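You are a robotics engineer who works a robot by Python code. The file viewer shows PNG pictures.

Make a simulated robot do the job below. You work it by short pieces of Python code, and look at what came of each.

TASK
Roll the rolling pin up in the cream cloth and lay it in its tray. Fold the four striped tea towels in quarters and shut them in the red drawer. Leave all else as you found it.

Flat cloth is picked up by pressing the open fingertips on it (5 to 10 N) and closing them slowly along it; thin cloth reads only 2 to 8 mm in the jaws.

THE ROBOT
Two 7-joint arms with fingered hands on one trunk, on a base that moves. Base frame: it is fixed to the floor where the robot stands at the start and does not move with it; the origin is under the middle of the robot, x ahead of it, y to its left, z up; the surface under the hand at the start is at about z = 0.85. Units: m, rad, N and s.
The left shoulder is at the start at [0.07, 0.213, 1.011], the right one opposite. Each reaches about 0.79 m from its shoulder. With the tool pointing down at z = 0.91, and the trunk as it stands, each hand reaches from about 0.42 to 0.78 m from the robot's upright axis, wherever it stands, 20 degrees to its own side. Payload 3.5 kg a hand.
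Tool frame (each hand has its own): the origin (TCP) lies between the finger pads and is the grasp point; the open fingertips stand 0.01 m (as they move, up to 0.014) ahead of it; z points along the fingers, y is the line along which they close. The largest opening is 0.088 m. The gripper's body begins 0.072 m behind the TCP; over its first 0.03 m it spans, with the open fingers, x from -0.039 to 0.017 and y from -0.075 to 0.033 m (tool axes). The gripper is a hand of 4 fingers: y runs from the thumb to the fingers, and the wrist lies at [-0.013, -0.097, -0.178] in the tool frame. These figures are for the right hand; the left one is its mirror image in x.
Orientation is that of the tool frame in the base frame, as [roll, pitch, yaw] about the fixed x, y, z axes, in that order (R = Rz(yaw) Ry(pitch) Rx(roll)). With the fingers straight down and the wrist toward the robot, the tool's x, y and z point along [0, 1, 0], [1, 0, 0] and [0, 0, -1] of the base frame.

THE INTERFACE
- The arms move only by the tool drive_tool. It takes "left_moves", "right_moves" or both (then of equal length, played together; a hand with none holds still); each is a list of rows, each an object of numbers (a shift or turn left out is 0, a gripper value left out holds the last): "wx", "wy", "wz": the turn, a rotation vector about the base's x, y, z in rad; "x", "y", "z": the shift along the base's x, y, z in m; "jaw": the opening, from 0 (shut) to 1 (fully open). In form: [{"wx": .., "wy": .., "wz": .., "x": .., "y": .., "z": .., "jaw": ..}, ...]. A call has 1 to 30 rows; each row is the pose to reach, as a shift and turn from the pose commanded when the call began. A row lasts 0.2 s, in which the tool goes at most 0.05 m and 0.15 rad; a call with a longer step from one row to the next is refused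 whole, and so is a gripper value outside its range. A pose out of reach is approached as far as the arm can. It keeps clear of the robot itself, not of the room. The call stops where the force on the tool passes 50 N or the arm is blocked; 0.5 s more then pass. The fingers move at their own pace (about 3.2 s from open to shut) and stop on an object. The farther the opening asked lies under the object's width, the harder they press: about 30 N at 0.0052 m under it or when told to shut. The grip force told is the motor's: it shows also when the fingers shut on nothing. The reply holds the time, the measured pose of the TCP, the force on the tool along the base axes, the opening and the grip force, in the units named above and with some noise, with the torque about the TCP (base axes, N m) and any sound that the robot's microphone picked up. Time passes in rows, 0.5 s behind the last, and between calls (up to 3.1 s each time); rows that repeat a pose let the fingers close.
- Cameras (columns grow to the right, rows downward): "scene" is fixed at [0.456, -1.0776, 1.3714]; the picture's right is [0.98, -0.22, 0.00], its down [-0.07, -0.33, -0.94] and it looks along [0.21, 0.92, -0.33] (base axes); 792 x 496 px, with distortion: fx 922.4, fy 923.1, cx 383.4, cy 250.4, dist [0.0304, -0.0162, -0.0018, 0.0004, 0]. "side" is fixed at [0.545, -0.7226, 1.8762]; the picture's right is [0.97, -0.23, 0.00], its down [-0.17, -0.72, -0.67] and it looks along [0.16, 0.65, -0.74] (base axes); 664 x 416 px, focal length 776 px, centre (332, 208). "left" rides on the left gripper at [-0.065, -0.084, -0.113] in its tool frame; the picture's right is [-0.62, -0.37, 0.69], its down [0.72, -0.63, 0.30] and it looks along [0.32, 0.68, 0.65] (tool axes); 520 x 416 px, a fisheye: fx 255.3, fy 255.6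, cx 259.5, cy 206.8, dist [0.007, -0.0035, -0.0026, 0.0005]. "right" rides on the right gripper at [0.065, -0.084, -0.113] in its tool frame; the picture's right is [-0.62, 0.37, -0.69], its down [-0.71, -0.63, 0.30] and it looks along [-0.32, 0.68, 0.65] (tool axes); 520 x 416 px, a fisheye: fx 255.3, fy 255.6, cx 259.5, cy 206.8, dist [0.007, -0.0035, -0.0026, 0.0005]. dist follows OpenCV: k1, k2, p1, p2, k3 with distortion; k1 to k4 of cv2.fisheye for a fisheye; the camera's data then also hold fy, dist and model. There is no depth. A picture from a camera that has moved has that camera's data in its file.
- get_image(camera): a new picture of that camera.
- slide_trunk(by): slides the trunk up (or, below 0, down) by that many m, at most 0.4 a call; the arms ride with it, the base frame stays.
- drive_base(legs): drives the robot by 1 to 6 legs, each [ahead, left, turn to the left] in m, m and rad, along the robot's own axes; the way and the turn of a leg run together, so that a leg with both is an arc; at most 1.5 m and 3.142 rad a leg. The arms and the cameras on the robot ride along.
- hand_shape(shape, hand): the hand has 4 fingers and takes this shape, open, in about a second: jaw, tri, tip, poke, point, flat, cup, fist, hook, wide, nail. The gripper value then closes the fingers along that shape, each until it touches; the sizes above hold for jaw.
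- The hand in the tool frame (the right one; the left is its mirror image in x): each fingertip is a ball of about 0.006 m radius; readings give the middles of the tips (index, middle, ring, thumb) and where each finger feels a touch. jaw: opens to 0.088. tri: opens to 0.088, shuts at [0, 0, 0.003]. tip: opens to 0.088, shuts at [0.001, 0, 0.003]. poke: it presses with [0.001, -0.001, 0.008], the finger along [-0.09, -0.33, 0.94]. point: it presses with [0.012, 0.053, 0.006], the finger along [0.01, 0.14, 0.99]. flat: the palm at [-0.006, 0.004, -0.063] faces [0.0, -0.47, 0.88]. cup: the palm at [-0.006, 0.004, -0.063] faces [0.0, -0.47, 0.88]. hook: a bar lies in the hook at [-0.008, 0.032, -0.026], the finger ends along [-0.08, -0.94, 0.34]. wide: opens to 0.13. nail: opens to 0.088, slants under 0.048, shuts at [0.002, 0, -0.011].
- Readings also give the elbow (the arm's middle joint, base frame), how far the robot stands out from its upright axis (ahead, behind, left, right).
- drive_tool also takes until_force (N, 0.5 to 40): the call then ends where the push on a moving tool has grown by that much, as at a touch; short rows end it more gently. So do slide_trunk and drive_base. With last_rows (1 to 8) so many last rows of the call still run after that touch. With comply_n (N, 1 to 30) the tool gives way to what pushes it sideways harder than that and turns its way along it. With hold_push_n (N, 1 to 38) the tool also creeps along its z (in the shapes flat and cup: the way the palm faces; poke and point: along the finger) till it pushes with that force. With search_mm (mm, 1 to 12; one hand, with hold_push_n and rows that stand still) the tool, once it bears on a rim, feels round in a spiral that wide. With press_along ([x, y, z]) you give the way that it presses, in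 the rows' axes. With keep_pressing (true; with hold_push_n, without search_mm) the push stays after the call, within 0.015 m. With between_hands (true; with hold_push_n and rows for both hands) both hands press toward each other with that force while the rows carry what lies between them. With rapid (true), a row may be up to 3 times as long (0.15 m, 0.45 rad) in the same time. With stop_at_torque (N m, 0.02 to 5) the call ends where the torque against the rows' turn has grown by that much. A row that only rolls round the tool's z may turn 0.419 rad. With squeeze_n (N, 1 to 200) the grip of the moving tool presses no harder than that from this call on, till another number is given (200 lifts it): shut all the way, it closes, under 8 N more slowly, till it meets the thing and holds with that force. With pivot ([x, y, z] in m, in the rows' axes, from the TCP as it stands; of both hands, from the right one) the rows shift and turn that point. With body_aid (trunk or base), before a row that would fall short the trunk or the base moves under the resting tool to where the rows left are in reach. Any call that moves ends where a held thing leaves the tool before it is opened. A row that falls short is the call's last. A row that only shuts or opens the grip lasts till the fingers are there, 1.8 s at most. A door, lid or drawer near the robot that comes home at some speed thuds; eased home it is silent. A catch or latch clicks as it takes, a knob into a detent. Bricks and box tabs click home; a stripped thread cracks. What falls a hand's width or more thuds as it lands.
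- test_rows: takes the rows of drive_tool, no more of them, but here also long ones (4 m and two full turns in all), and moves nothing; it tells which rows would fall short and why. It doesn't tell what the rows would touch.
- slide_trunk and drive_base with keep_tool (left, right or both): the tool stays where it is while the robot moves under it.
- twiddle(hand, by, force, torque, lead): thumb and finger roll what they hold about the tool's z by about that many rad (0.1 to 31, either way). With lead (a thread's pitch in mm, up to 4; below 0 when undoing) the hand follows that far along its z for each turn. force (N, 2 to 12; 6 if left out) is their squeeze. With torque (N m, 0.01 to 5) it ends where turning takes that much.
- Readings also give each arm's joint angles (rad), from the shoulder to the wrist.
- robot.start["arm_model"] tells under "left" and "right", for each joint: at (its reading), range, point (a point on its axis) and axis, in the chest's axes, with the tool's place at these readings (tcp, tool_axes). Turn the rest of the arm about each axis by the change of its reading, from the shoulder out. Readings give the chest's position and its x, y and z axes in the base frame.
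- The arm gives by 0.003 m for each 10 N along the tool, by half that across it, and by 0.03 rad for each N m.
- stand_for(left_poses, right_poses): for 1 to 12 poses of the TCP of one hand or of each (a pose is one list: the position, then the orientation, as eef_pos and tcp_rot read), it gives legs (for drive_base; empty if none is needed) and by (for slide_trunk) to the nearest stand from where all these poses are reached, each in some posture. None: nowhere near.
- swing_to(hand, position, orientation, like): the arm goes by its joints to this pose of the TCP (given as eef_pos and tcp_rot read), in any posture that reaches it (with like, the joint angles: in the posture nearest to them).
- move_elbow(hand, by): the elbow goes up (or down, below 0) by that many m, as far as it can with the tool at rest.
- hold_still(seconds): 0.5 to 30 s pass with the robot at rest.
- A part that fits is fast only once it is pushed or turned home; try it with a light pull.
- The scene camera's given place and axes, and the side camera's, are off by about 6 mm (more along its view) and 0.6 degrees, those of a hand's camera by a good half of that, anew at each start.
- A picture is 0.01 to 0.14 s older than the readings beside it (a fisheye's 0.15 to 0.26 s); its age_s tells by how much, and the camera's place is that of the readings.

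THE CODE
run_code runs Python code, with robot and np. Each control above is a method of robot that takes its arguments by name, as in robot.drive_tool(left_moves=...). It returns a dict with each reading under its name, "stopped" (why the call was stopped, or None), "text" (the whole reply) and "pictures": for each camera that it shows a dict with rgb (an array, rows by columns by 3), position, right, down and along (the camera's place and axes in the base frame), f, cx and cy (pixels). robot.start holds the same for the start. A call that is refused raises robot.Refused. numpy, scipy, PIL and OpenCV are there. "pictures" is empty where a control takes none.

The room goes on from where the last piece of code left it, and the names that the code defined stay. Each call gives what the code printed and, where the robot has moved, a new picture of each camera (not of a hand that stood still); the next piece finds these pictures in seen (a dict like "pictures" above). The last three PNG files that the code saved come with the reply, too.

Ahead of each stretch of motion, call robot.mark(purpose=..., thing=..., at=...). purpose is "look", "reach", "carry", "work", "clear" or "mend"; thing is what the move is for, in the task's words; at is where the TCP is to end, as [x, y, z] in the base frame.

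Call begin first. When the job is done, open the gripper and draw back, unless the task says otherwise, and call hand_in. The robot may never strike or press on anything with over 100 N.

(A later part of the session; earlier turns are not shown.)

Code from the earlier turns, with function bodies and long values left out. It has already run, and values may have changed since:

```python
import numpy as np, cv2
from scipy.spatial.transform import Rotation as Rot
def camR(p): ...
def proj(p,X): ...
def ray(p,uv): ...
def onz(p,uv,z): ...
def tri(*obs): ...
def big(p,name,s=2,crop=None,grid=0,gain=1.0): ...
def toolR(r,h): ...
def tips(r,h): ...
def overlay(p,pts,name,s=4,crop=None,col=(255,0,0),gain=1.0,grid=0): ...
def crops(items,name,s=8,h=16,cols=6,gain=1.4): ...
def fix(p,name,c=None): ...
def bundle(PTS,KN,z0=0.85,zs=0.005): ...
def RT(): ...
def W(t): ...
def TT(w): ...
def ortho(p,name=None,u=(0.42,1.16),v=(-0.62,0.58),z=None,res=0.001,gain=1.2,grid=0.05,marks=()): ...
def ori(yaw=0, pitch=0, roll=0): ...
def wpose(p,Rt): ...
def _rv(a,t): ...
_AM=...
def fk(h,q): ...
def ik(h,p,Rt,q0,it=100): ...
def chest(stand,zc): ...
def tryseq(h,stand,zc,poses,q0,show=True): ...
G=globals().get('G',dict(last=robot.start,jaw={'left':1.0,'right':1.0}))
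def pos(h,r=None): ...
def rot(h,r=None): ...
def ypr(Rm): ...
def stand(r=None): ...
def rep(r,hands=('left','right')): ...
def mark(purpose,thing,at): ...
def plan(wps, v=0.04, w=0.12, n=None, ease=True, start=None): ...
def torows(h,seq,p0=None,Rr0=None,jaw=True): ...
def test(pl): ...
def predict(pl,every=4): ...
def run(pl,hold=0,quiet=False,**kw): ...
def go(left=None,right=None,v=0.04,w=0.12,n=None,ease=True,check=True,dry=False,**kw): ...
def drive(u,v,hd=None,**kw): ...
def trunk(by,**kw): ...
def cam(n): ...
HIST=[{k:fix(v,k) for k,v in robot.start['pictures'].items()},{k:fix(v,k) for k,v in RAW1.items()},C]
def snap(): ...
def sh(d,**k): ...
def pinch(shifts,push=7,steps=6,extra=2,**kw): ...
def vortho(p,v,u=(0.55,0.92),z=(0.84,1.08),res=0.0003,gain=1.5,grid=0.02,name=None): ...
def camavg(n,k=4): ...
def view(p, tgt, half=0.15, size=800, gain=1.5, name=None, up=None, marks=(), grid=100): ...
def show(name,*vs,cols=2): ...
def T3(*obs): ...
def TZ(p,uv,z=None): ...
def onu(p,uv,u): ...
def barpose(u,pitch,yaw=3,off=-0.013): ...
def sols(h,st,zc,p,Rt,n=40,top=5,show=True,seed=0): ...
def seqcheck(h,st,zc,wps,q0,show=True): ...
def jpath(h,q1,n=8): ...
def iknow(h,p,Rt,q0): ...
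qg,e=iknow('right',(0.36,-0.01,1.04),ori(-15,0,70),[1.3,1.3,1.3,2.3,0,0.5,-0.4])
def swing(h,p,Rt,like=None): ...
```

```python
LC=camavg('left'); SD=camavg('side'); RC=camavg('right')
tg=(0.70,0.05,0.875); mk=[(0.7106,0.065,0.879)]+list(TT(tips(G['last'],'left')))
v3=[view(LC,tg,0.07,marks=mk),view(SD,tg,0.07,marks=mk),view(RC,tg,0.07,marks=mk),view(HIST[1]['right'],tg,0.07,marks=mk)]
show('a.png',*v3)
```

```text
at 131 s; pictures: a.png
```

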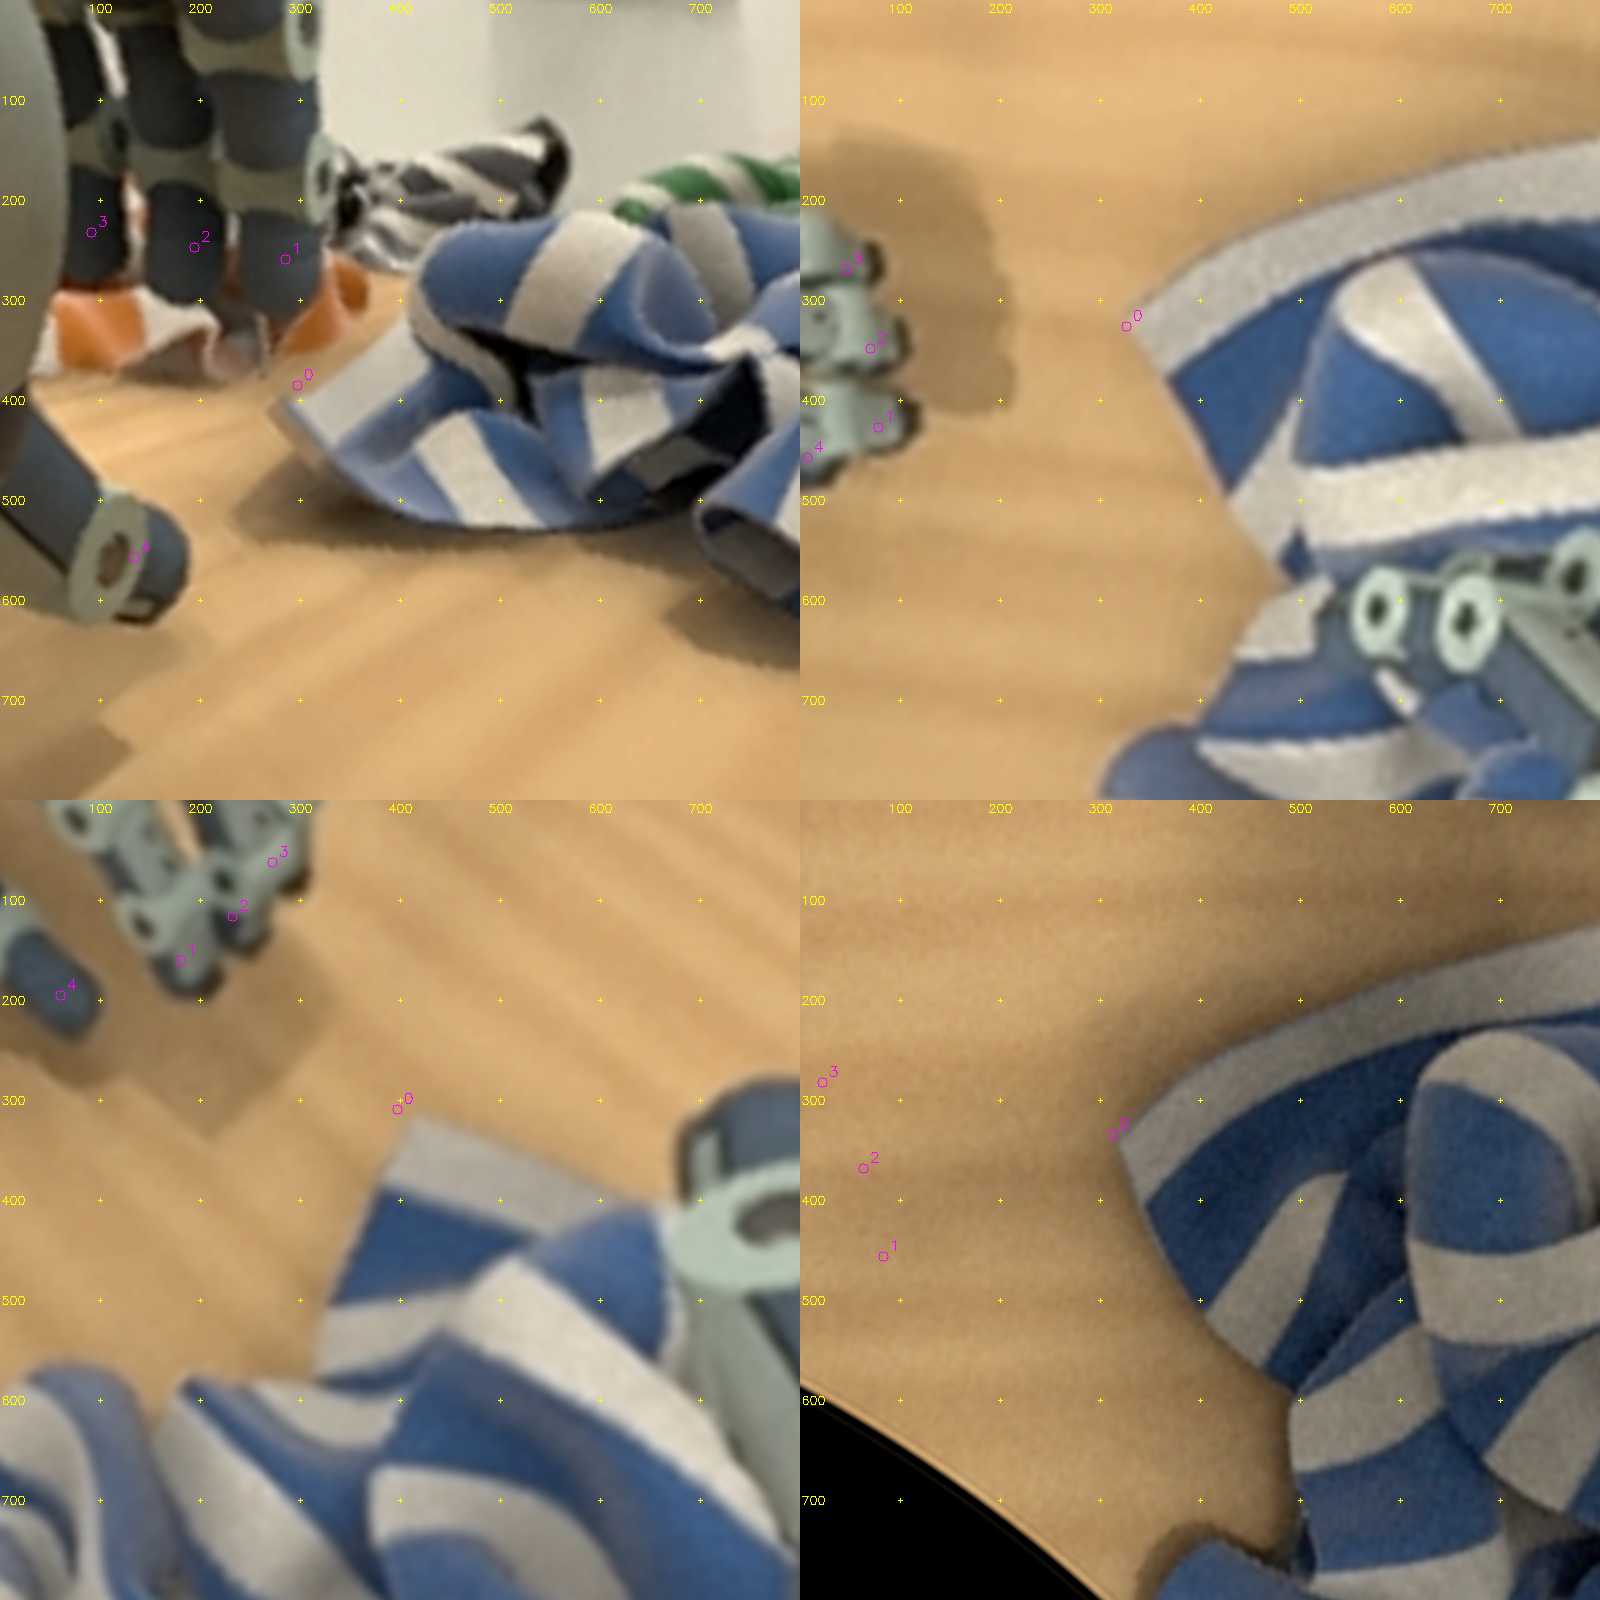

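```python
print(T3((v3[0],(280,398)),(v3[1],(323,320)),(v3[2],(412,313))))
print(T3((v3[0],(335,448)),(v3[1],(365,380)),(v3[2],(378,388))))
print(T3((v3[0],(465,522)),(v3[1],(428,497)),(v3[2],(328,505))))
print('white stripe inner end',T3((v3[0],(465,412)),(v3[3],(543,372))))
print('bump',T3((v3[1],(535,300)),(v3[2],(510,455))), T3((v3[0],(415,290)),(v3[1],(535,300))))
# white edge: intersect rays
for uv in [(400,268),(480,225),(600,185)]:
    o,d=ray(v3[1],uv); print([ (z,TZ(v3[1],uv,z), proj(v3[0],onz(v3[1],uv,z)).round(0)) for z in (0.875,0.885)])
```

```text
(array([0.7129, 0.0661, 0.8768]), [0.0004, 0.0016, 0.0015])
(array([0.7034, 0.0619, 0.8677]), [0.0014, 0.001, 0.0015])
(array([0.6846, 0.052 , 0.8562]), [0.0002, 0.001, 0.001])
white stripe inner end (array([0.705 , 0.0239, 0.8668]), [0.0017, 0.0017])
bump (array([0.7215, 0.043 , 0.8504]), [0.0016, 0.0016]) (array([0.7199, 0.0171, 0.8885]), [0.0002, 0.0002])
[(0.875, array([0.7228, 0.0543, 0.875 ]), array([284., 387.])), (0.885, array([0.7224, 0.0478, 0.885 ]), array([308., 328.]))]
[(0.875, array([0.7322, 0.0393, 0.875 ]), array([298., 366.])), (0.885, array([0.7317, 0.0329, 0.885 ]), array([320., 312.]))]
[(0.875, array([0.7418, 0.0164, 0.875 ]), array([333., 343.])), (0.885, array([0.7412, 0.0103, 0.885 ]), array([352., 293.]))]
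at 131 s; pictures: none, as the robot has not moved
```

```python
mark('reach','blue striped tea towel',(0.712,0.046,0.874))
r=go(left=[((0.704,0.09,0.880),ori(-82,40),0.34),((0.712,0.046,0.878),None,0.34)],v=[0.012,0.012],w=0.08)
r=robot.drive_tool(left_moves=[sh((0,0,-0.001),jaw=0.26),sh((0,0,-0.002),jaw=0.19),sh((0,0,-0.004),jaw=0.1),sh((0,0,-0.004),jaw=0.0),sh((0,0,-0.004),jaw=0.0),sh((0,0,-0.004),jaw=0.0)]); G['jaw']['left']=0.0
rep(r,['left']); print(r['left_fingertips'])
```

```text
NOT RUN ['left hand would fall short: row 5, 6, 7, 8 (row 5: the arm is stretched; short by 0.006 m and 0.0 rad; the last pose is in reach with the trunk moved by -0.05 m; with body_aid the robot looks for a place from which the rows are in reach)']
Traceback (most recent call last):
  File "code65", line 3, in <module>
    r=go(left=[((0.704,0.09,0.880),ori(-82,40),0.34),((0.712,0.046,0.878),None,0.34)],v=[0.012,0.012],w=0.08)
RuntimeError: short
at 131 s; pictures: scene, side
```

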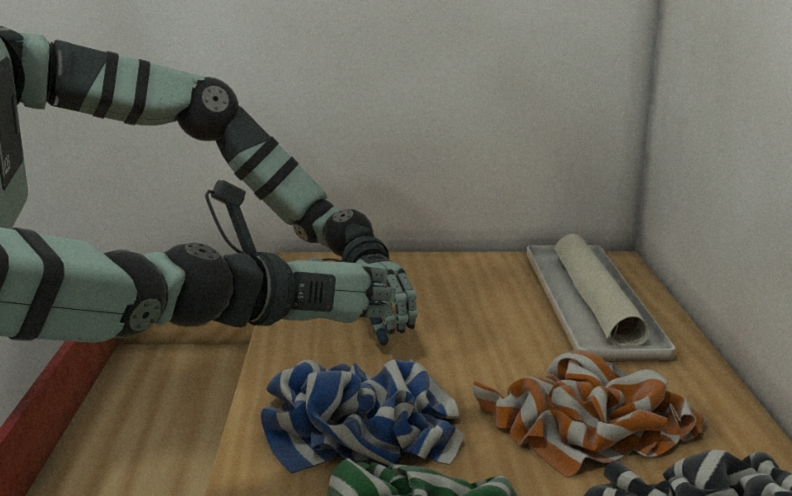

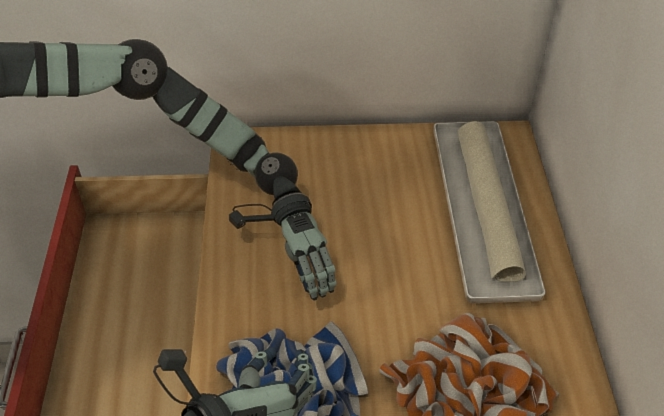

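```python
mark('reach','blue striped tea towel',(0.714,0.046,0.874))
r=go(left=[((0.706,0.088,0.880),ori(-70,40),0.34),((0.714,0.046,0.878),None,0.34)],v=[0.012,0.012],w=0.08)
r=robot.drive_tool(left_moves=[sh((0,0,-0.001),jaw=0.26),sh((0,0,-0.002),jaw=0.19),sh((0,0,-0.004),jaw=0.1),sh((0,0,-0.004),jaw=0.0),sh((0,0,-0.004),jaw=0.0),sh((0,0,-0.004),jaw=0.0)]); G['jaw']['left']=0.0
rep(r,['left']); print(r['left_fingertips'])
```

```text
t=133.4 stopped: None | stand [ 0.127  0.038 11.715] zc 1.202
   * left joints allow a turn about the tool's z of : [0.175, -2.793]
   left [0.7142 0.0474 0.8784] ypr [-70.2  40.   -0.2] w 0.0297 g 0.0 F [-0.1 -0.1  0.4] elb [0.42 0.29 1.08] q [ 1.22  0.    0.74  0.51 -0.83 -0.61 -1.18]
t=136.1 stopped: None | stand [ 0.127  0.038 11.715] zc 1.202
   * left_mean force : [0.03, -0.06, 0.14]
   * right_mean force : [-0.59, 0.5, 0.13]
   * left joints allow a turn about the tool's z of : [0.175, -2.618]
   left [0.7144 0.0474 0.874 ] ypr [-70.3  40.   -0.2] w 0.0 g 29.5 F [ 0.  -0.1 -0.1] elb [0.42 0.29 1.07] q [ 1.19 -0.01  0.77  0.47 -0.82 -0.64 -1.19]
[[-0.005, 0.0032, 0.0033], [0.0093, 0.0013, 0.0049], [0.0224, -0.0018, -0.0002], [0.0004, -0.002, 0.0023]]
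at 136 s; pictures: scene, left, side
```

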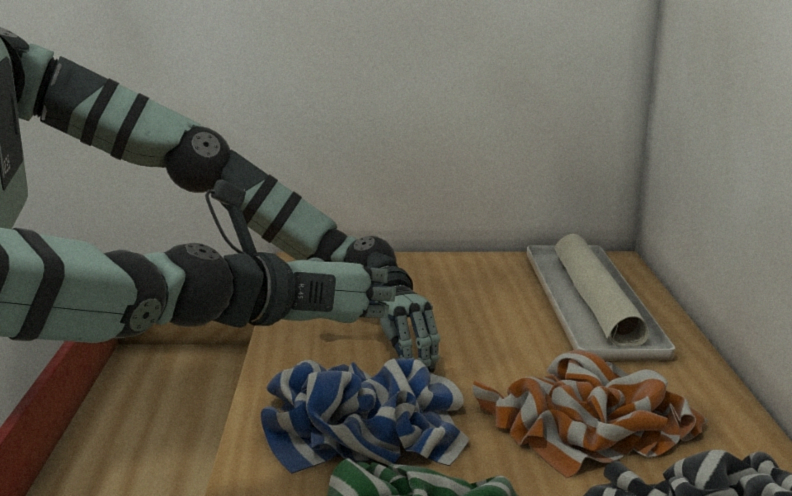

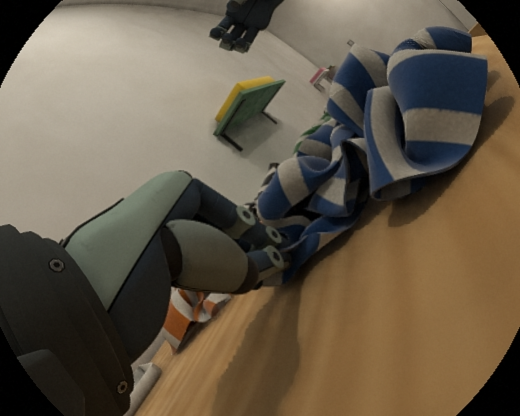

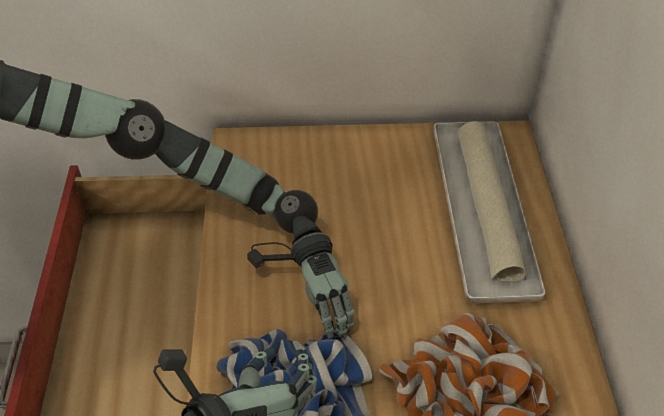

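```python
mark('work','blue striped tea towel',(0.73,0.22,1.36))
wp=[((0.708,0.075,0.91),ori(-68,38)),((0.70,0.17,1.03),ori(-45,30)),((0.715,0.22,1.22),ori(-20,22)),((0.73,0.22,1.36),ori(-10,20))]
pl=go(left=wp,v=[0.02,0.035,0.04,0.035],dry=True)
r=run(pl)
```

```text
17 rows ['every row is in reach']
  predict left max err 0.0002 elbow max v 0.387 end [0.29 0.29 1.46] q [ 2.74  0.06  0.42  1.21  0.13 -0.58 -0.25]
t=140.2 stopped: None | stand [ 0.127  0.038 11.715] zc 1.202
   * left joints allow a turn about the tool's z of : [1.047, -0.873]
   left [0.7292 0.2199 1.3612] ypr [-10.   19.9   0.3] w 0.0 g 30.3 F [-0.2 -0.  -0.5] elb [0.29 0.29 1.46] q [ 2.75  0.07  0.44  1.22  0.16 -0.58 -0.27]
at 140 s; pictures: scene, left, side
```

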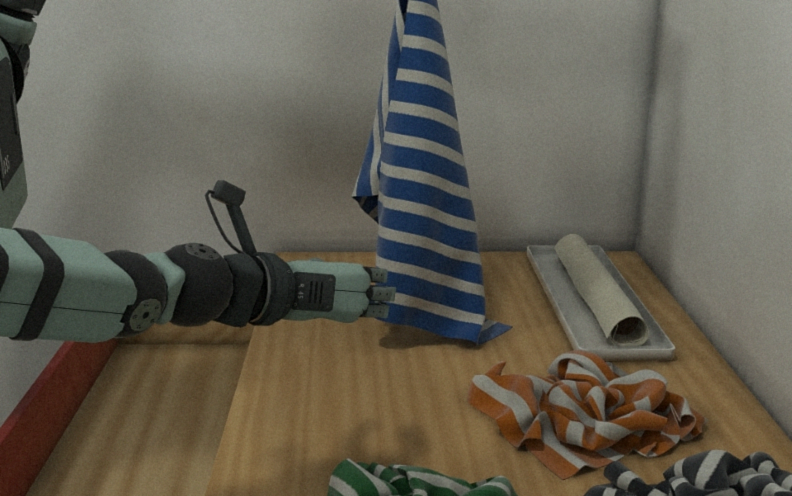

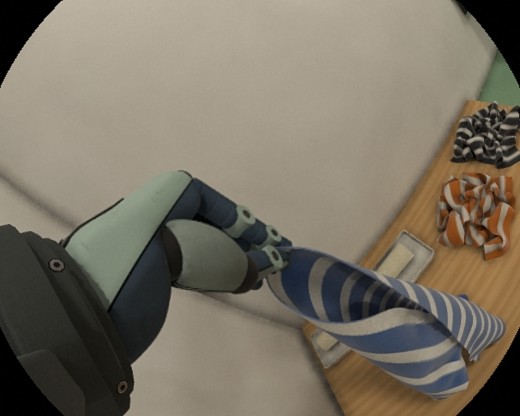

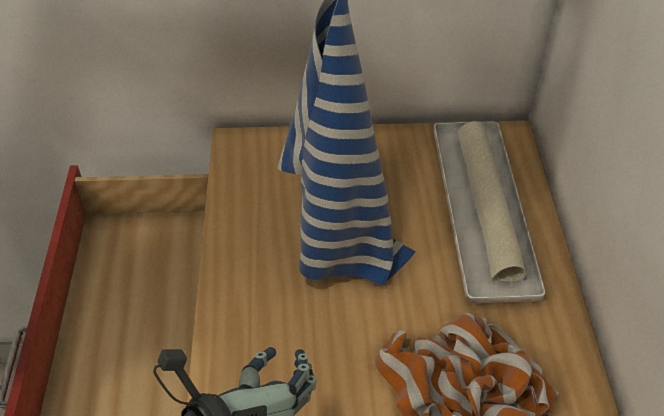

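```python
def allcams(k=3): return {n:camavg(n,k) for n in ('scene','side','left','right')}
A=allcams(); tg=(0.73,0.22,1.05)
v4=[view(A[n],tg,0.27) for n in ('scene','side','right')]+[view(A['left'],(0.72,0.22,0.95),0.2,up=(1,0,0))]
show('a.png',*v4)
```

```text
at 144 s; pictures: a.png
```

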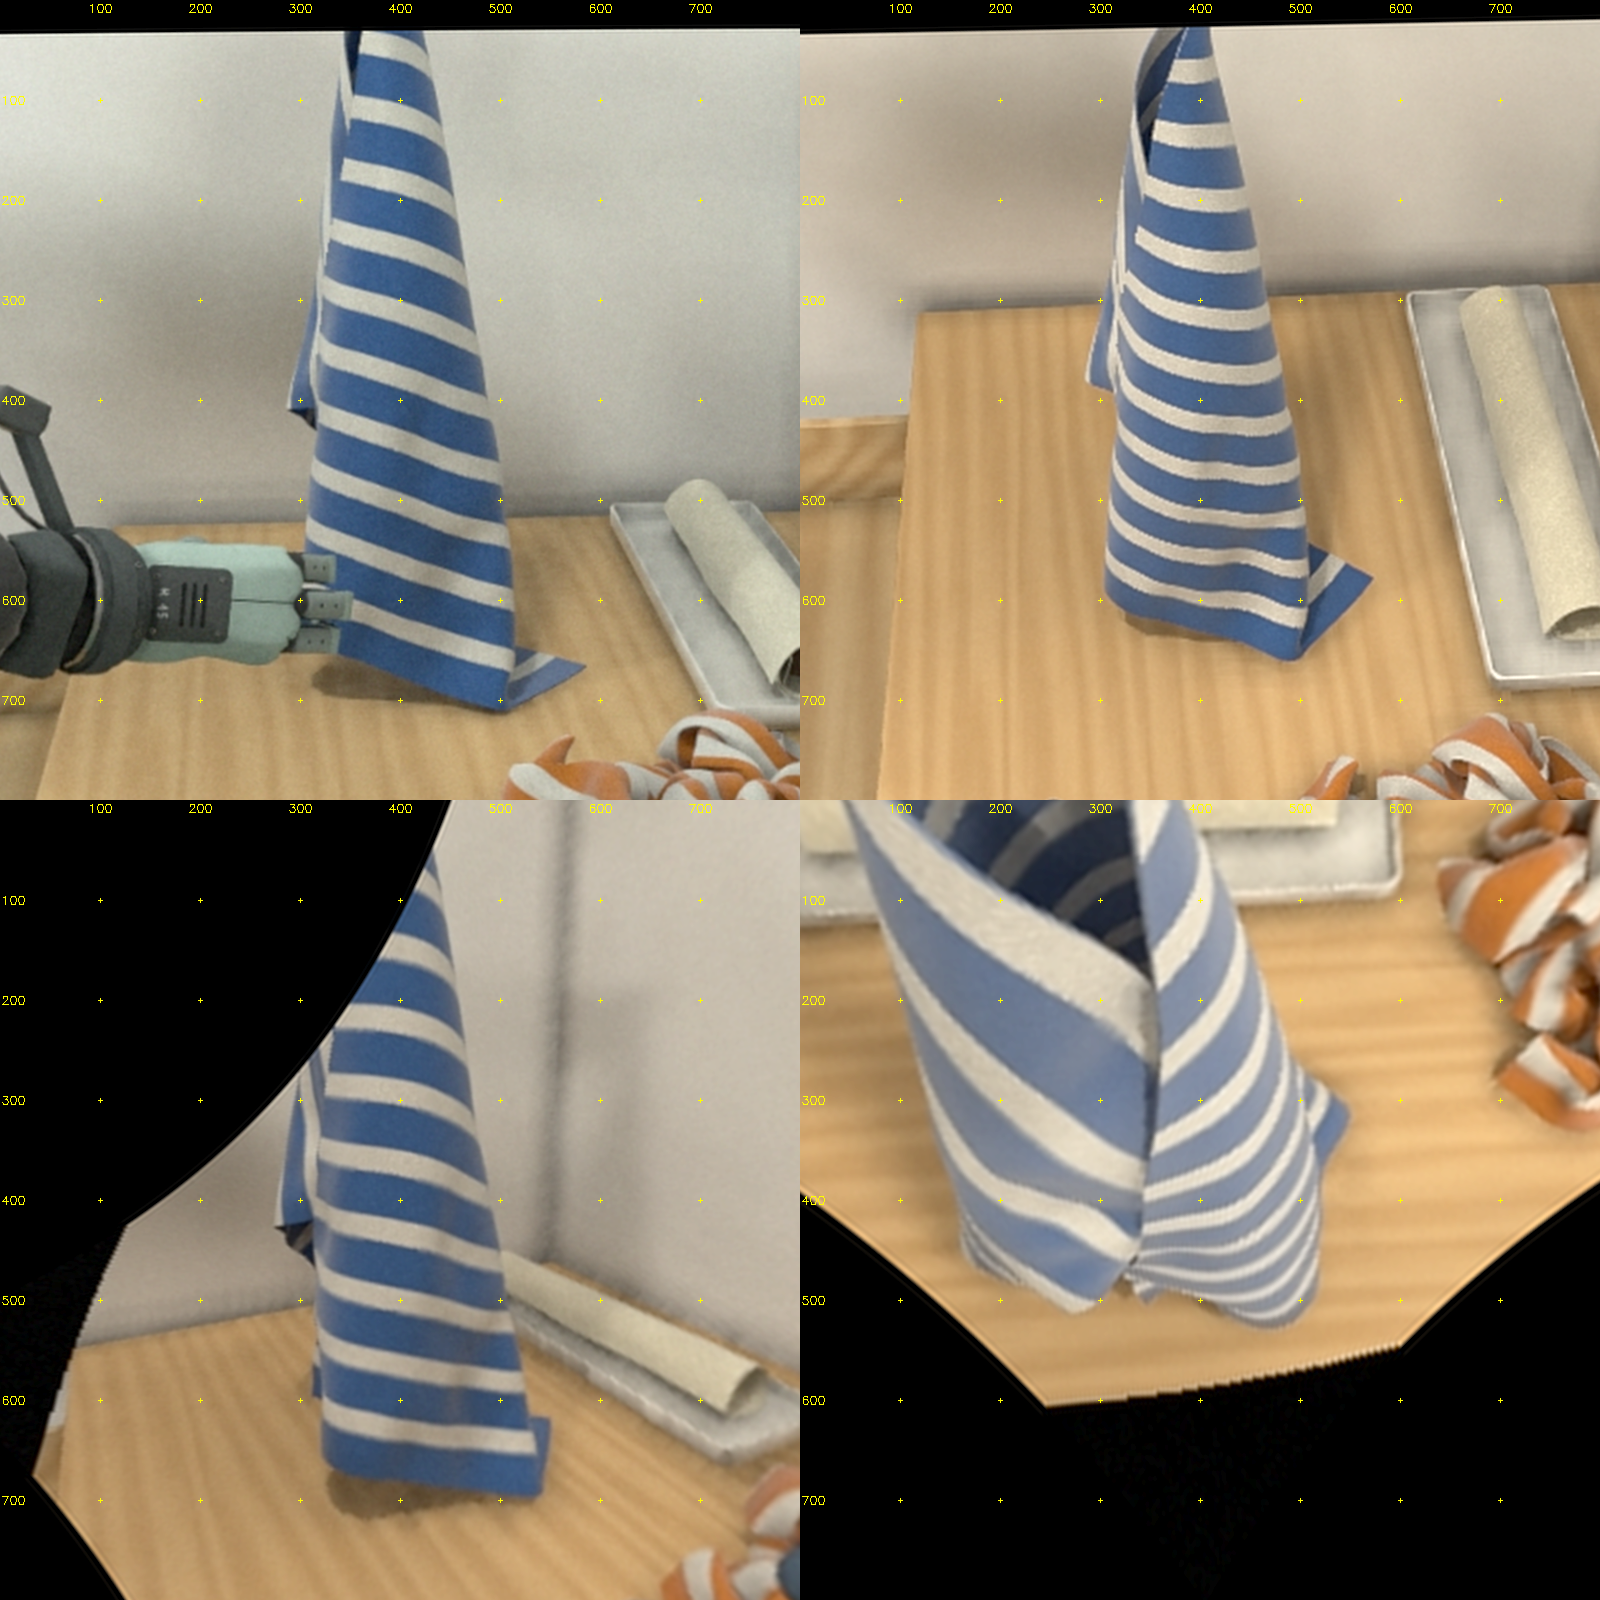

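```python
X,e=T3((v4[3],(345,500)),(v4[2],(313,597))); print(X,e)
print('fold tip',T3((v4[0],(288,409)),(v4[1],(285,380)),(v4[2],(275,425))))
print('b1',T3((v4[0],(587,667)),(v4[1],(573,577))))
v5=[view(A['right'],X,0.1),view(A['left'],X,0.1,up=(1,0,0)),view(A['side'],X,0.1),view(A['right'],(0.67,0.25,1.05),0.1)]
show('a.png',*v5)
```

```text
[0.6762 0.2545 0.8986] [0.0006, 0.0006]
fold tip (array([0.6538, 0.2611, 1.0322]), [0.0011, 0.0014, 0.0013])
b1 (array([0.8623, 0.2188, 0.8521]), [0.0004, 0.0004])
at 144 s; pictures: a.png
```

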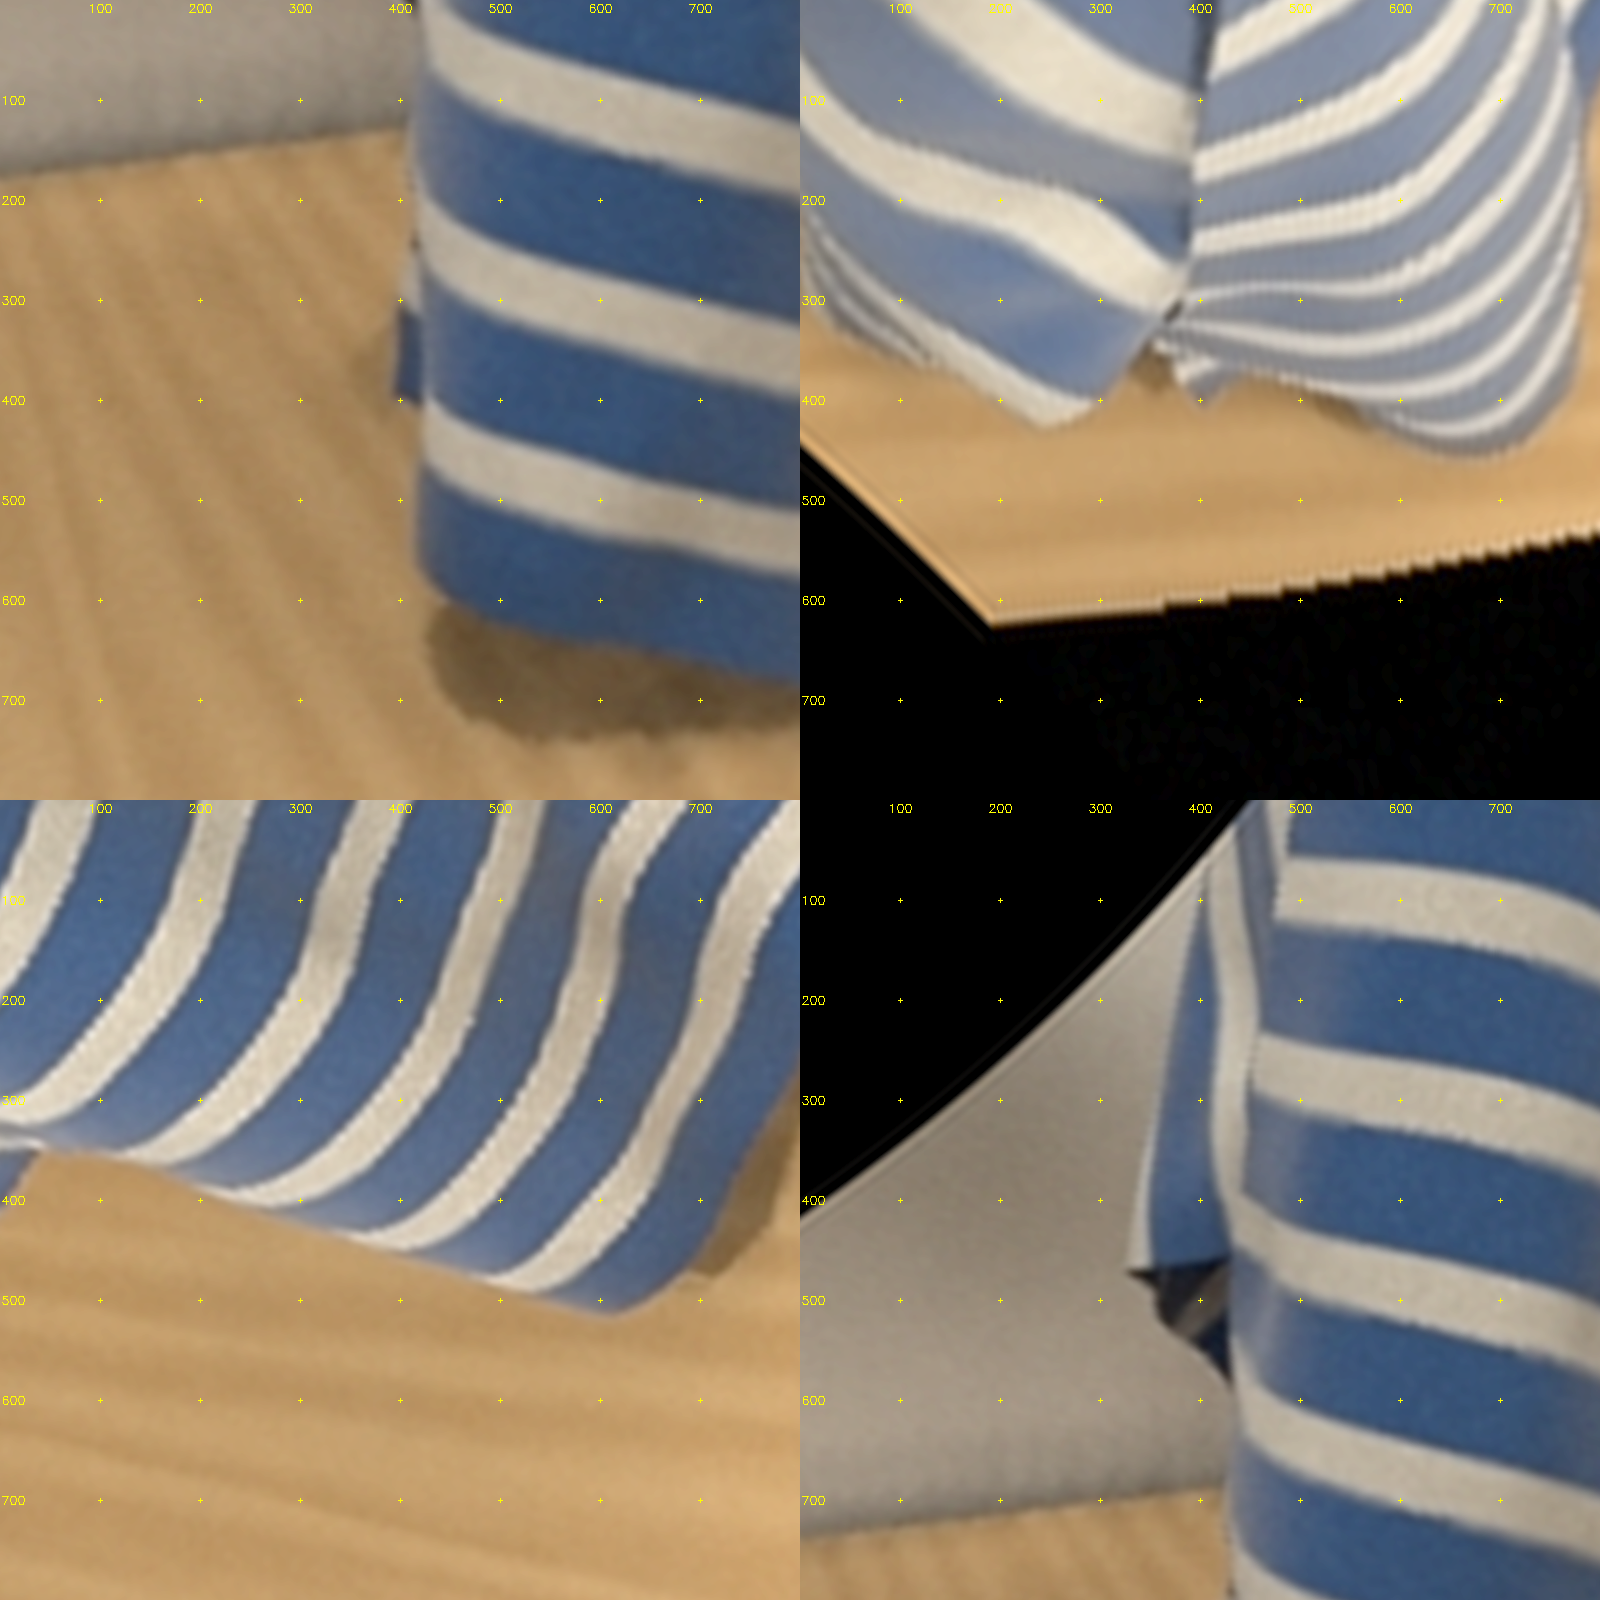

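```python
def marg(h,q): rg=_AM[h]['rg']; return float(np.minimum(q-rg[:,0],rg[:,1]-q).min())
def ikat(h,st,zc,p,Rt,q0):
    pc,Rc=chest(st,zc); q,e,pts=ik(h,Rc.T@(np.array(p)-pc),Rc.T@Rt,q0,150); return q,e,Rc@pts[3]+pc
st=stand(); qL=G['last']['left_joint angles']; qR=[1.15,0.72,1.4,1.82,-0.74,0.69,-0.54]
for zc in (1.2,):
  for uh,vh in [(0.73,0.2),(0.73,0.1),(0.73,0.0),(0.78,0.15)]:
    s='hang %.2f %.2f: L'%(uh,vh)
    for psi in (10,25,40):
        q,e,el=ikat('left',st,zc,(uh,vh,1.41),ori(psi,20),qL); s+=' %d:%.2f%s'%(psi,marg('left',q),'' if e<1e-3 else 'X')
    s+=' | R'
    for az in (0,10,20,30):
        p=np.array([uh-0.06,vh-0.015,0.965]); best=-1
        for q0 in (qR,[2.0,-0.09,-0.06,1.8,-0.92,1.28,0.77],[0.72,0.65,2.0,1.84,-0.5,0.58,-0.82],[0.3,0.3,2.0,1.5,0,1.2,-1.5]):
            q,e,el=ikat('right',st,zc,p,ori(az-90,0,90),q0)
            if e<1e-3 and marg('right',q)>best: best=marg('right',q); qb=q
        s+=' %d:%.2f'%(az,best)
    print(s, qb.round(2))
```

```text
hang 0.73 0.20: L 10:0.18 25:0.04X 40:0.04X | R 0:-1.00 10:-1.00 20:-1.00 30:0.10 [ 1.37 -0.1   0.83  1.44 -0.44  1.91  0.32]
hang 0.73 0.10: L 10:0.04X 25:0.04X 40:0.04X | R 0:-1.00 10:-1.00 20:0.04 30:0.04 [ 0.3   0.04  2.06  1.62 -1.43  0.31 -1.69]
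hang 0.73 0.00: L 10:0.04X 25:0.04X 40:0.04X | R 0:-1.00 10:0.04 20:0.04 30:0.04 [ 0.24  0.38  2.07  1.89 -1.42  0.41 -1.61]
hang 0.78 0.15: L 10:0.04X 25:0.04X 40:0.04X | R 0:-1.00 10:0.04 20:0.12 30:0.23 [ 1.42  0.06  0.8   1.47 -0.42  1.78  0.38]
at 144 s; pictures: none, as the robot has not moved
```

```python
AX=np.array([0,0.61,0.792]); AX/=np.linalg.norm(AX)
def spin(Rm,deg): return Rm@Rot.from_rotvec(AX*np.radians(deg)).as_matrix()
Rg=spin(ori(-10,28),70); print(Rg.round(2), ypr(Rg))
mark('work','blue striped tea towel',(0.745,0.18,1.42))
pl=go(left=[((0.745,0.18,1.42),Rg)],w=0.1,dry=True)
```

```text
[[ 0.44  0.53  0.73]
 [ 0.27 -0.85  0.45]
 [ 0.86 -0.01 -0.52]] [-58.114769    -0.30184867  58.8480679 ]
14 rows ['every row is in reach']
  predict left max err 0.0002 elbow max v 0.289 end [0.28 0.22 1.47] q [ 2.82 -0.2   0.2   1.11 -0.17 -0.52 -1.07]
at 144 s; pictures: scene, side
```

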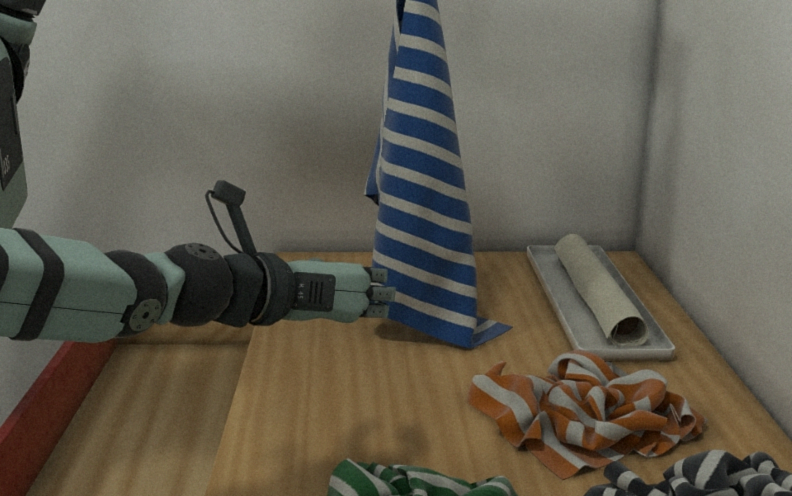

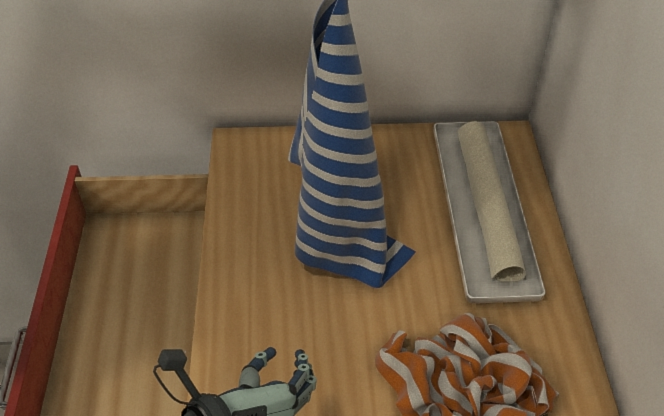

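```python
st=stand(); qL=G['last']['left_joint angles']
for zc in (1.277,):
  for uh,vh in [(0.66,0.2),(0.62,0.22),(0.66,0.12)]:
    for pitch in (0,-20,-35):
        s='hang %.2f %.2f p%d: L'%(uh,vh,pitch)
        for psi in (20,45,70,90):
            q,e,el=ikat('left',st,zc,(uh,vh,1.41),ori(psi,pitch),qL); s+=' %d:%.2f%s'%(psi,marg('left',q),'' if e<1e-3 else 'X%.2f'%e)
        print(s,q.round(2),el.round(2))
for p,Rt in [((0.62,0.14,0.965),ori(-45,0,90)),((0.66,0.14,0.965),ori(-40,0,90))]:
    sols('right',st,1.277,p,Rt,n=20,top=3)
```

```text
hang 0.66 0.20 p0: L 20:0.17 45:0.04X0.02 70:0.04X0.07 90:0.04X0.11 [ 2.69 -0.36  0.43  1.03  1.43 -1.07  0.43] [0.31 0.18 1.51]
hang 0.66 0.20 p-20: L 20:0.11 45:0.06 70:0.04X0.00 90:0.04X0.01 [ 2.38 -0.34 -0.07  0.37  0.   -1.97  1.55] [0.38 0.21 1.46]
hang 0.66 0.20 p-35: L 20:0.16X0.05 45:0.12X0.05 70:0.04X0.01 90:0.04X0.01 [ 2.36 -0.21  0.16  0.36 -0.   -1.97  1.63] [0.38 0.24 1.46]
hang 0.62 0.22 p0: L 20:0.04 45:0.05 70:0.04X0.04 90:0.04X0.08 [ 2.77 -0.36  0.39  1.13  1.43 -1.12  0.4 ] [0.29 0.17 1.52]
hang 0.62 0.22 p-20: L 20:0.18 45:0.08 70:0.04 90:0.04 [ 2.6  -0.36 -0.07  0.73  0.18 -1.85  1.32] [0.33 0.19 1.5 ]
hang 0.62 0.22 p-35: L 20:0.04 45:0.05 70:0.05 90:0.04 [ 2.51 -0.3  -0.05  0.61  0.66 -1.97  0.89] [0.35 0.21 1.49]
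hang 0.66 0.12 p0: L 20:0.04X0.01 45:0.04X0.05 70:0.04X0.10 90:0.04X0.14 [ 2.75 -0.36  0.65  1.1   1.43 -1.03  0.61] [0.3  0.17 1.52]
hang 0.66 0.12 p-20: L 20:0.04X0.01 45:0.04X0.02 70:0.04X0.03 90:0.04X0.03 [ 2.42 -0.36  0.18  0.4  -0.33 -1.97  2.05] [0.37 0.19 1.46]
hang 0.66 0.12 p-35: L 20:0.06X0.08 45:0.04X0.04 70:0.07X0.05 90:0.04X0.02 [ 2.35 -0.29  0.32  0.3  -0.18 -1.97  1.96] [0.38 0.2  1.45]
right [0.62 0.14 0.96] [-45.  -0.  90.]
    m 0.30 [ 0.16  0.07  2.02  1.49 -1.16  0.13 -1.44] elbow [ 0.29 -0.14  0.99]
    m 0.13 [ 1.39 -0.12  0.46  1.62 -0.28  1.87  0.83] elbow [ 0.5  -0.05  1.2 ]
    m 0.11 [1.26 0.02 0.84 1.59 0.65 1.9  1.39] elbow [ 0.5  -0.08  1.17]
right [0.66 0.14 0.96] [-40.  -0.  90.]
    m 0.44 [ 0.26  0.15  2.03  1.45 -1.02  0.2  -1.3 ] elbow [ 0.33 -0.16  1.  ]
    m 0.30 [ 1.45 -0.1   0.39  1.56 -0.22  1.7   0.95] elbow [ 0.51 -0.06  1.22]
    m 0.30 [ 1.4  -0.06  0.63  1.53  0.57  1.71  1.51] elbow [ 0.51 -0.07  1.2 ]
at 144 s; pictures: none, as the robot has not moved
```

```python
A=allcams(2); X=np.array([0.676,0.2545,0.8986])
v5=[view(A['right'],X,0.1,marks=[X]),view(A['left'],X,0.1,up=(1,0,0),marks=[X])]
show('a.png',*v5)
Rg=ori(70,0,-70)
pl=go(right=[((0.60,0.05,1.03),ori(25,0,0),0.4),((0.59,0.22,0.97),ori(60,0,-55),0.45),((0.615,0.275,0.945),Rg,0.45),((0.685,0.245,0.93),Rg,0.45)],dry=True)
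```

```text
27 rows ["right hand would fall short: row 21, 22, 23, 24, 25, 26, 27 (row 21: the arm would meet the robot's body; short by 0.02 m and 0.105 rad; another posture of the arm reaches the last pose; with body_aid the robot looks for a place from which the rows are in reach)"]
  predict right max err 0.0209 elbow max v 0.023 end [0.49 0.   1.19] q [ 1.58 -0.29  0.97  1.27  0.82  1.11 -1.53]
at 144 s; pictures: scene, side, a.png
```

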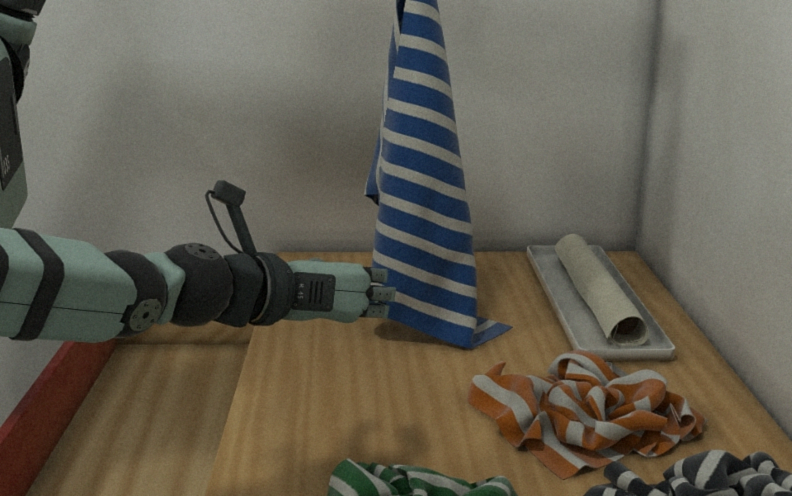

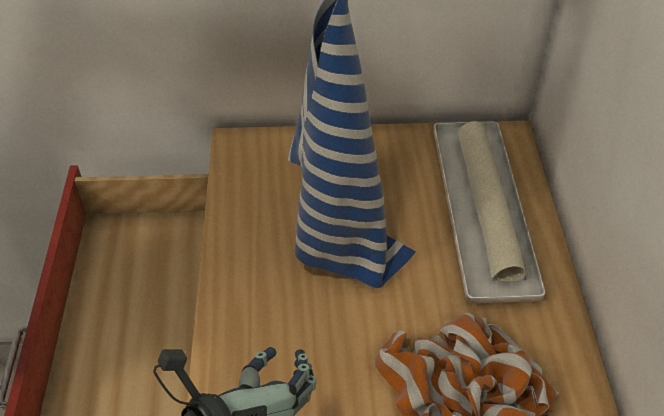

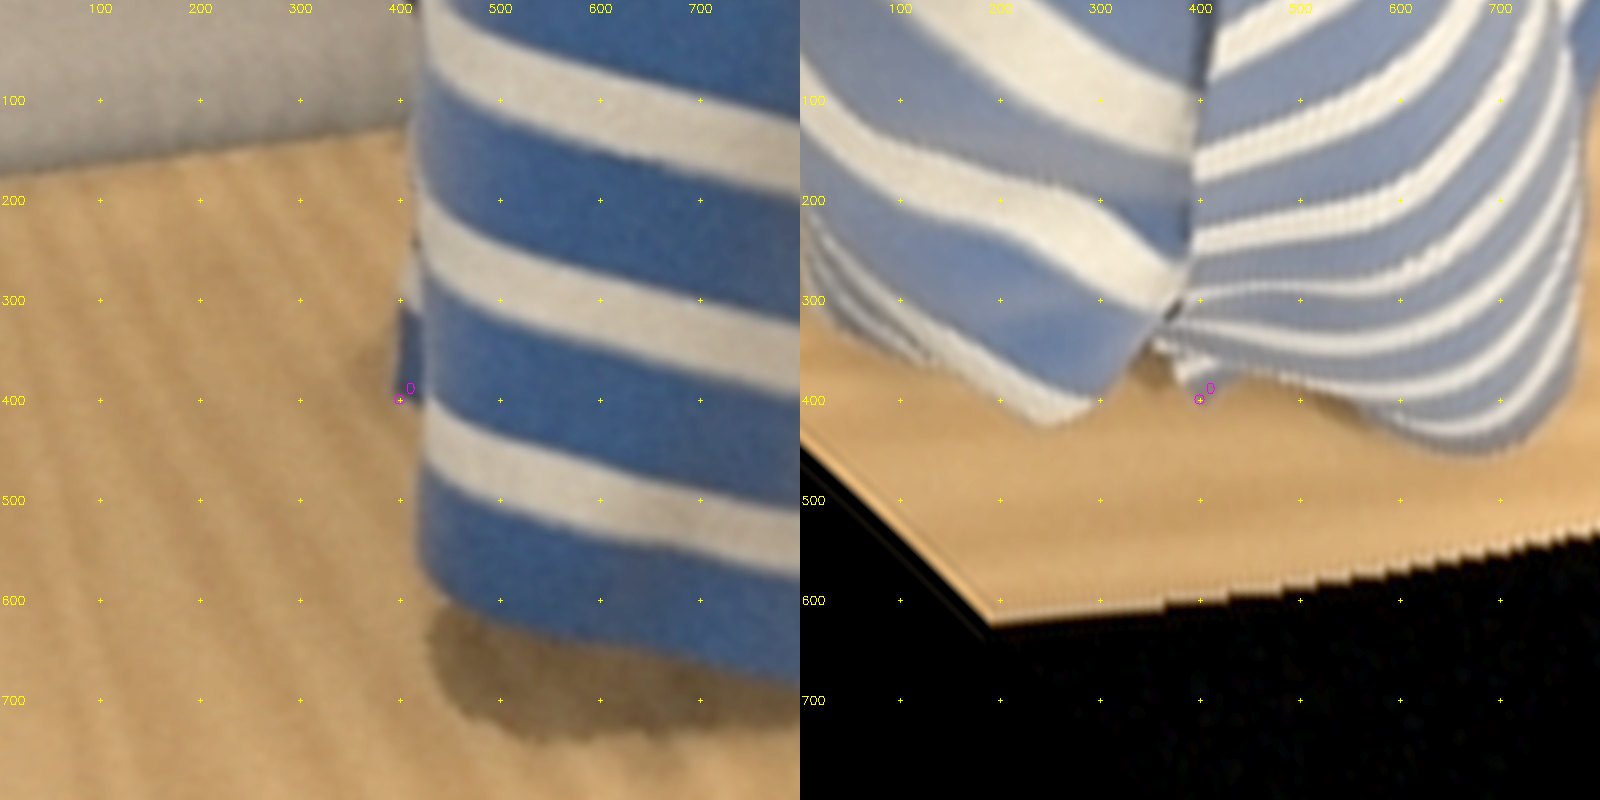

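```python
st=stand()
for p,Rt in [((0.685,0.24,0.925),ori(55,0,-70)),((0.685,0.24,0.925),ori(65,0,-70)),((0.63,0.275,0.94),ori(60,0,-70)),((0.685,0.24,0.925),ori(50,0,-45)),((0.685,0.14,0.925),ori(55,0,-70))]:
    sols('right',st,1.2,p,Rt,n=30,top=4)
```

```text
right [0.68 0.24 0.92] [ 55.  -0. -70.]
    m 0.22 [ 1.21 -0.18  1.32  1.14  0.01  1.47 -2.63] elbow [ 0.48 -0.02  1.09]
    m 0.14 [ 0.98 -0.26  1.39  0.96 -0.95  1.29  2.68] elbow [ 0.44 -0.01  1.04]
    m 0.04 [ 1.36 -0.36  1.24  0.95  0.95  1.29 -1.67] elbow [0.46 0.02 1.14]
right [0.68 0.24 0.92] [ 65.  -0. -70.]
    m 0.30 [ 1.34 -0.1   1.23  1.3   0.3   1.34 -2.3 ] elbow [ 0.5  -0.04  1.12]
    m 0.28 [ 1.01 -0.1   1.39  1.21 -0.83  1.21  2.73] elbow [ 0.46 -0.05  1.04]
    m 0.17 [ 1.46 -0.23  1.13  1.22  0.78  1.24 -1.73] elbow [ 0.49 -0.01  1.16]
    m 0.08 [ 0.54 -0.32  2.09  1.15 -1.01  0.61  1.85] elbow [ 0.36 -0.01  0.97]
right [0.63 0.28 0.94] [ 60.  -0. -70.]
    m 0.16 [ 1.22 -0.24  1.33  1.25  0.13  1.55 -2.55] elbow [ 0.47 -0.01  1.1 ]
    m 0.10 [ 1.1  -0.3   1.22  1.12 -0.87  1.49  2.85] elbow [0.45 0.   1.07]
    m 0.05 [ 1.29 -0.35  1.39  1.12  0.87  1.49 -1.88] elbow [0.46 0.02 1.12]
right [0.68 0.24 0.92] [ 50.   0. -45.]
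    m 0.22 [ 1.27 -0.18  1.7   1.07  0.91  1.23 -1.81] elbow [ 0.49 -0.02  1.12]
    m 0.04 [ 0.99 -0.12  1.83  1.22 -0.16  1.4  -2.96] elbow [ 0.46 -0.05  1.05]
    m 0.04 [ 0.93 -0.17  1.84  1.17 -0.52  1.37  2.96] elbow [ 0.45 -0.03  1.04]
    m 0.04 [ 1.6  -0.36  1.15  0.98  1.11  0.71 -1.16] elbow [0.47 0.02 1.2 ]
right [0.68 0.14 0.92] [ 55.  -0. -70.]
    m 0.44 [ 1.29  0.15  1.28  1.59  0.24  1.57 -2.36] elbow [ 0.52 -0.12  1.11]
    m 0.36 [ 1.3   0.03  1.4   1.46  1.1   1.54 -1.62] elbow [ 0.51 -0.08  1.12]
    m 0.22 [ 0.43 -0.18  2.14  1.43 -1.22  0.62  1.65] elbow [ 0.35 -0.05  0.95]
    m 0.09 [ 1.13  0.02  1.11  1.38 -1.38  1.48  2.5 ] elbow [ 0.49 -0.08  1.06]
at 144 s; pictures: none, as the robot has not moved
```

```python
wl=[((0.725,0.19,1.37),ori(-10,21)),((0.72,0.145,1.38),ori(-10,23))]
wr=[((0.625,0.03,1.01),ori(30,0,0),0.4),((0.605,0.185,0.955),ori(62,0,-65),0.5)]
pl=go(left=wl,right=wr,dry=True,w=0.135)
pl=go(right=wr+[((0.675,0.15,0.935),ori(62,0,-65))],dry=True,w=0.135)
```

```text
21 rows ["right hand would fall short: row 19, 20, 21 (row 19: the arm would meet the robot's body; short by 0.007 m and 0.052 rad; another posture of the arm reaches the last pose; with body_aid the robot looks for a place from which the rows are in reach)"]
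  predict left max err 0.0001 elbow max v 0.293 end [0.28 0.26 1.47] q [ 2.79 -0.05  0.53  1.21  0.22 -0.53 -0.16]
  predict right max err 0.0296 elbow max v 0.019 end [0.47 0.02 1.25] q [ 1.8  -0.36  0.96  1.64  1.43  0.9  -0.68]
23 rows ["right hand would fall short: row 19, 20, 21 (row 19: the arm would meet the robot's body; short by 0.013 m and 0.122 rad; another posture of the arm reaches the last pose; with body_aid the robot looks for a place from which the rows are in reach)"]
  predict right max err 0.0254 elbow max v 0.019 end [ 0.49 -0.    1.23] q [ 1.76 -0.29  0.83  1.57  1.27  0.97 -0.78]
at 144 s; pictures: scene, side
```

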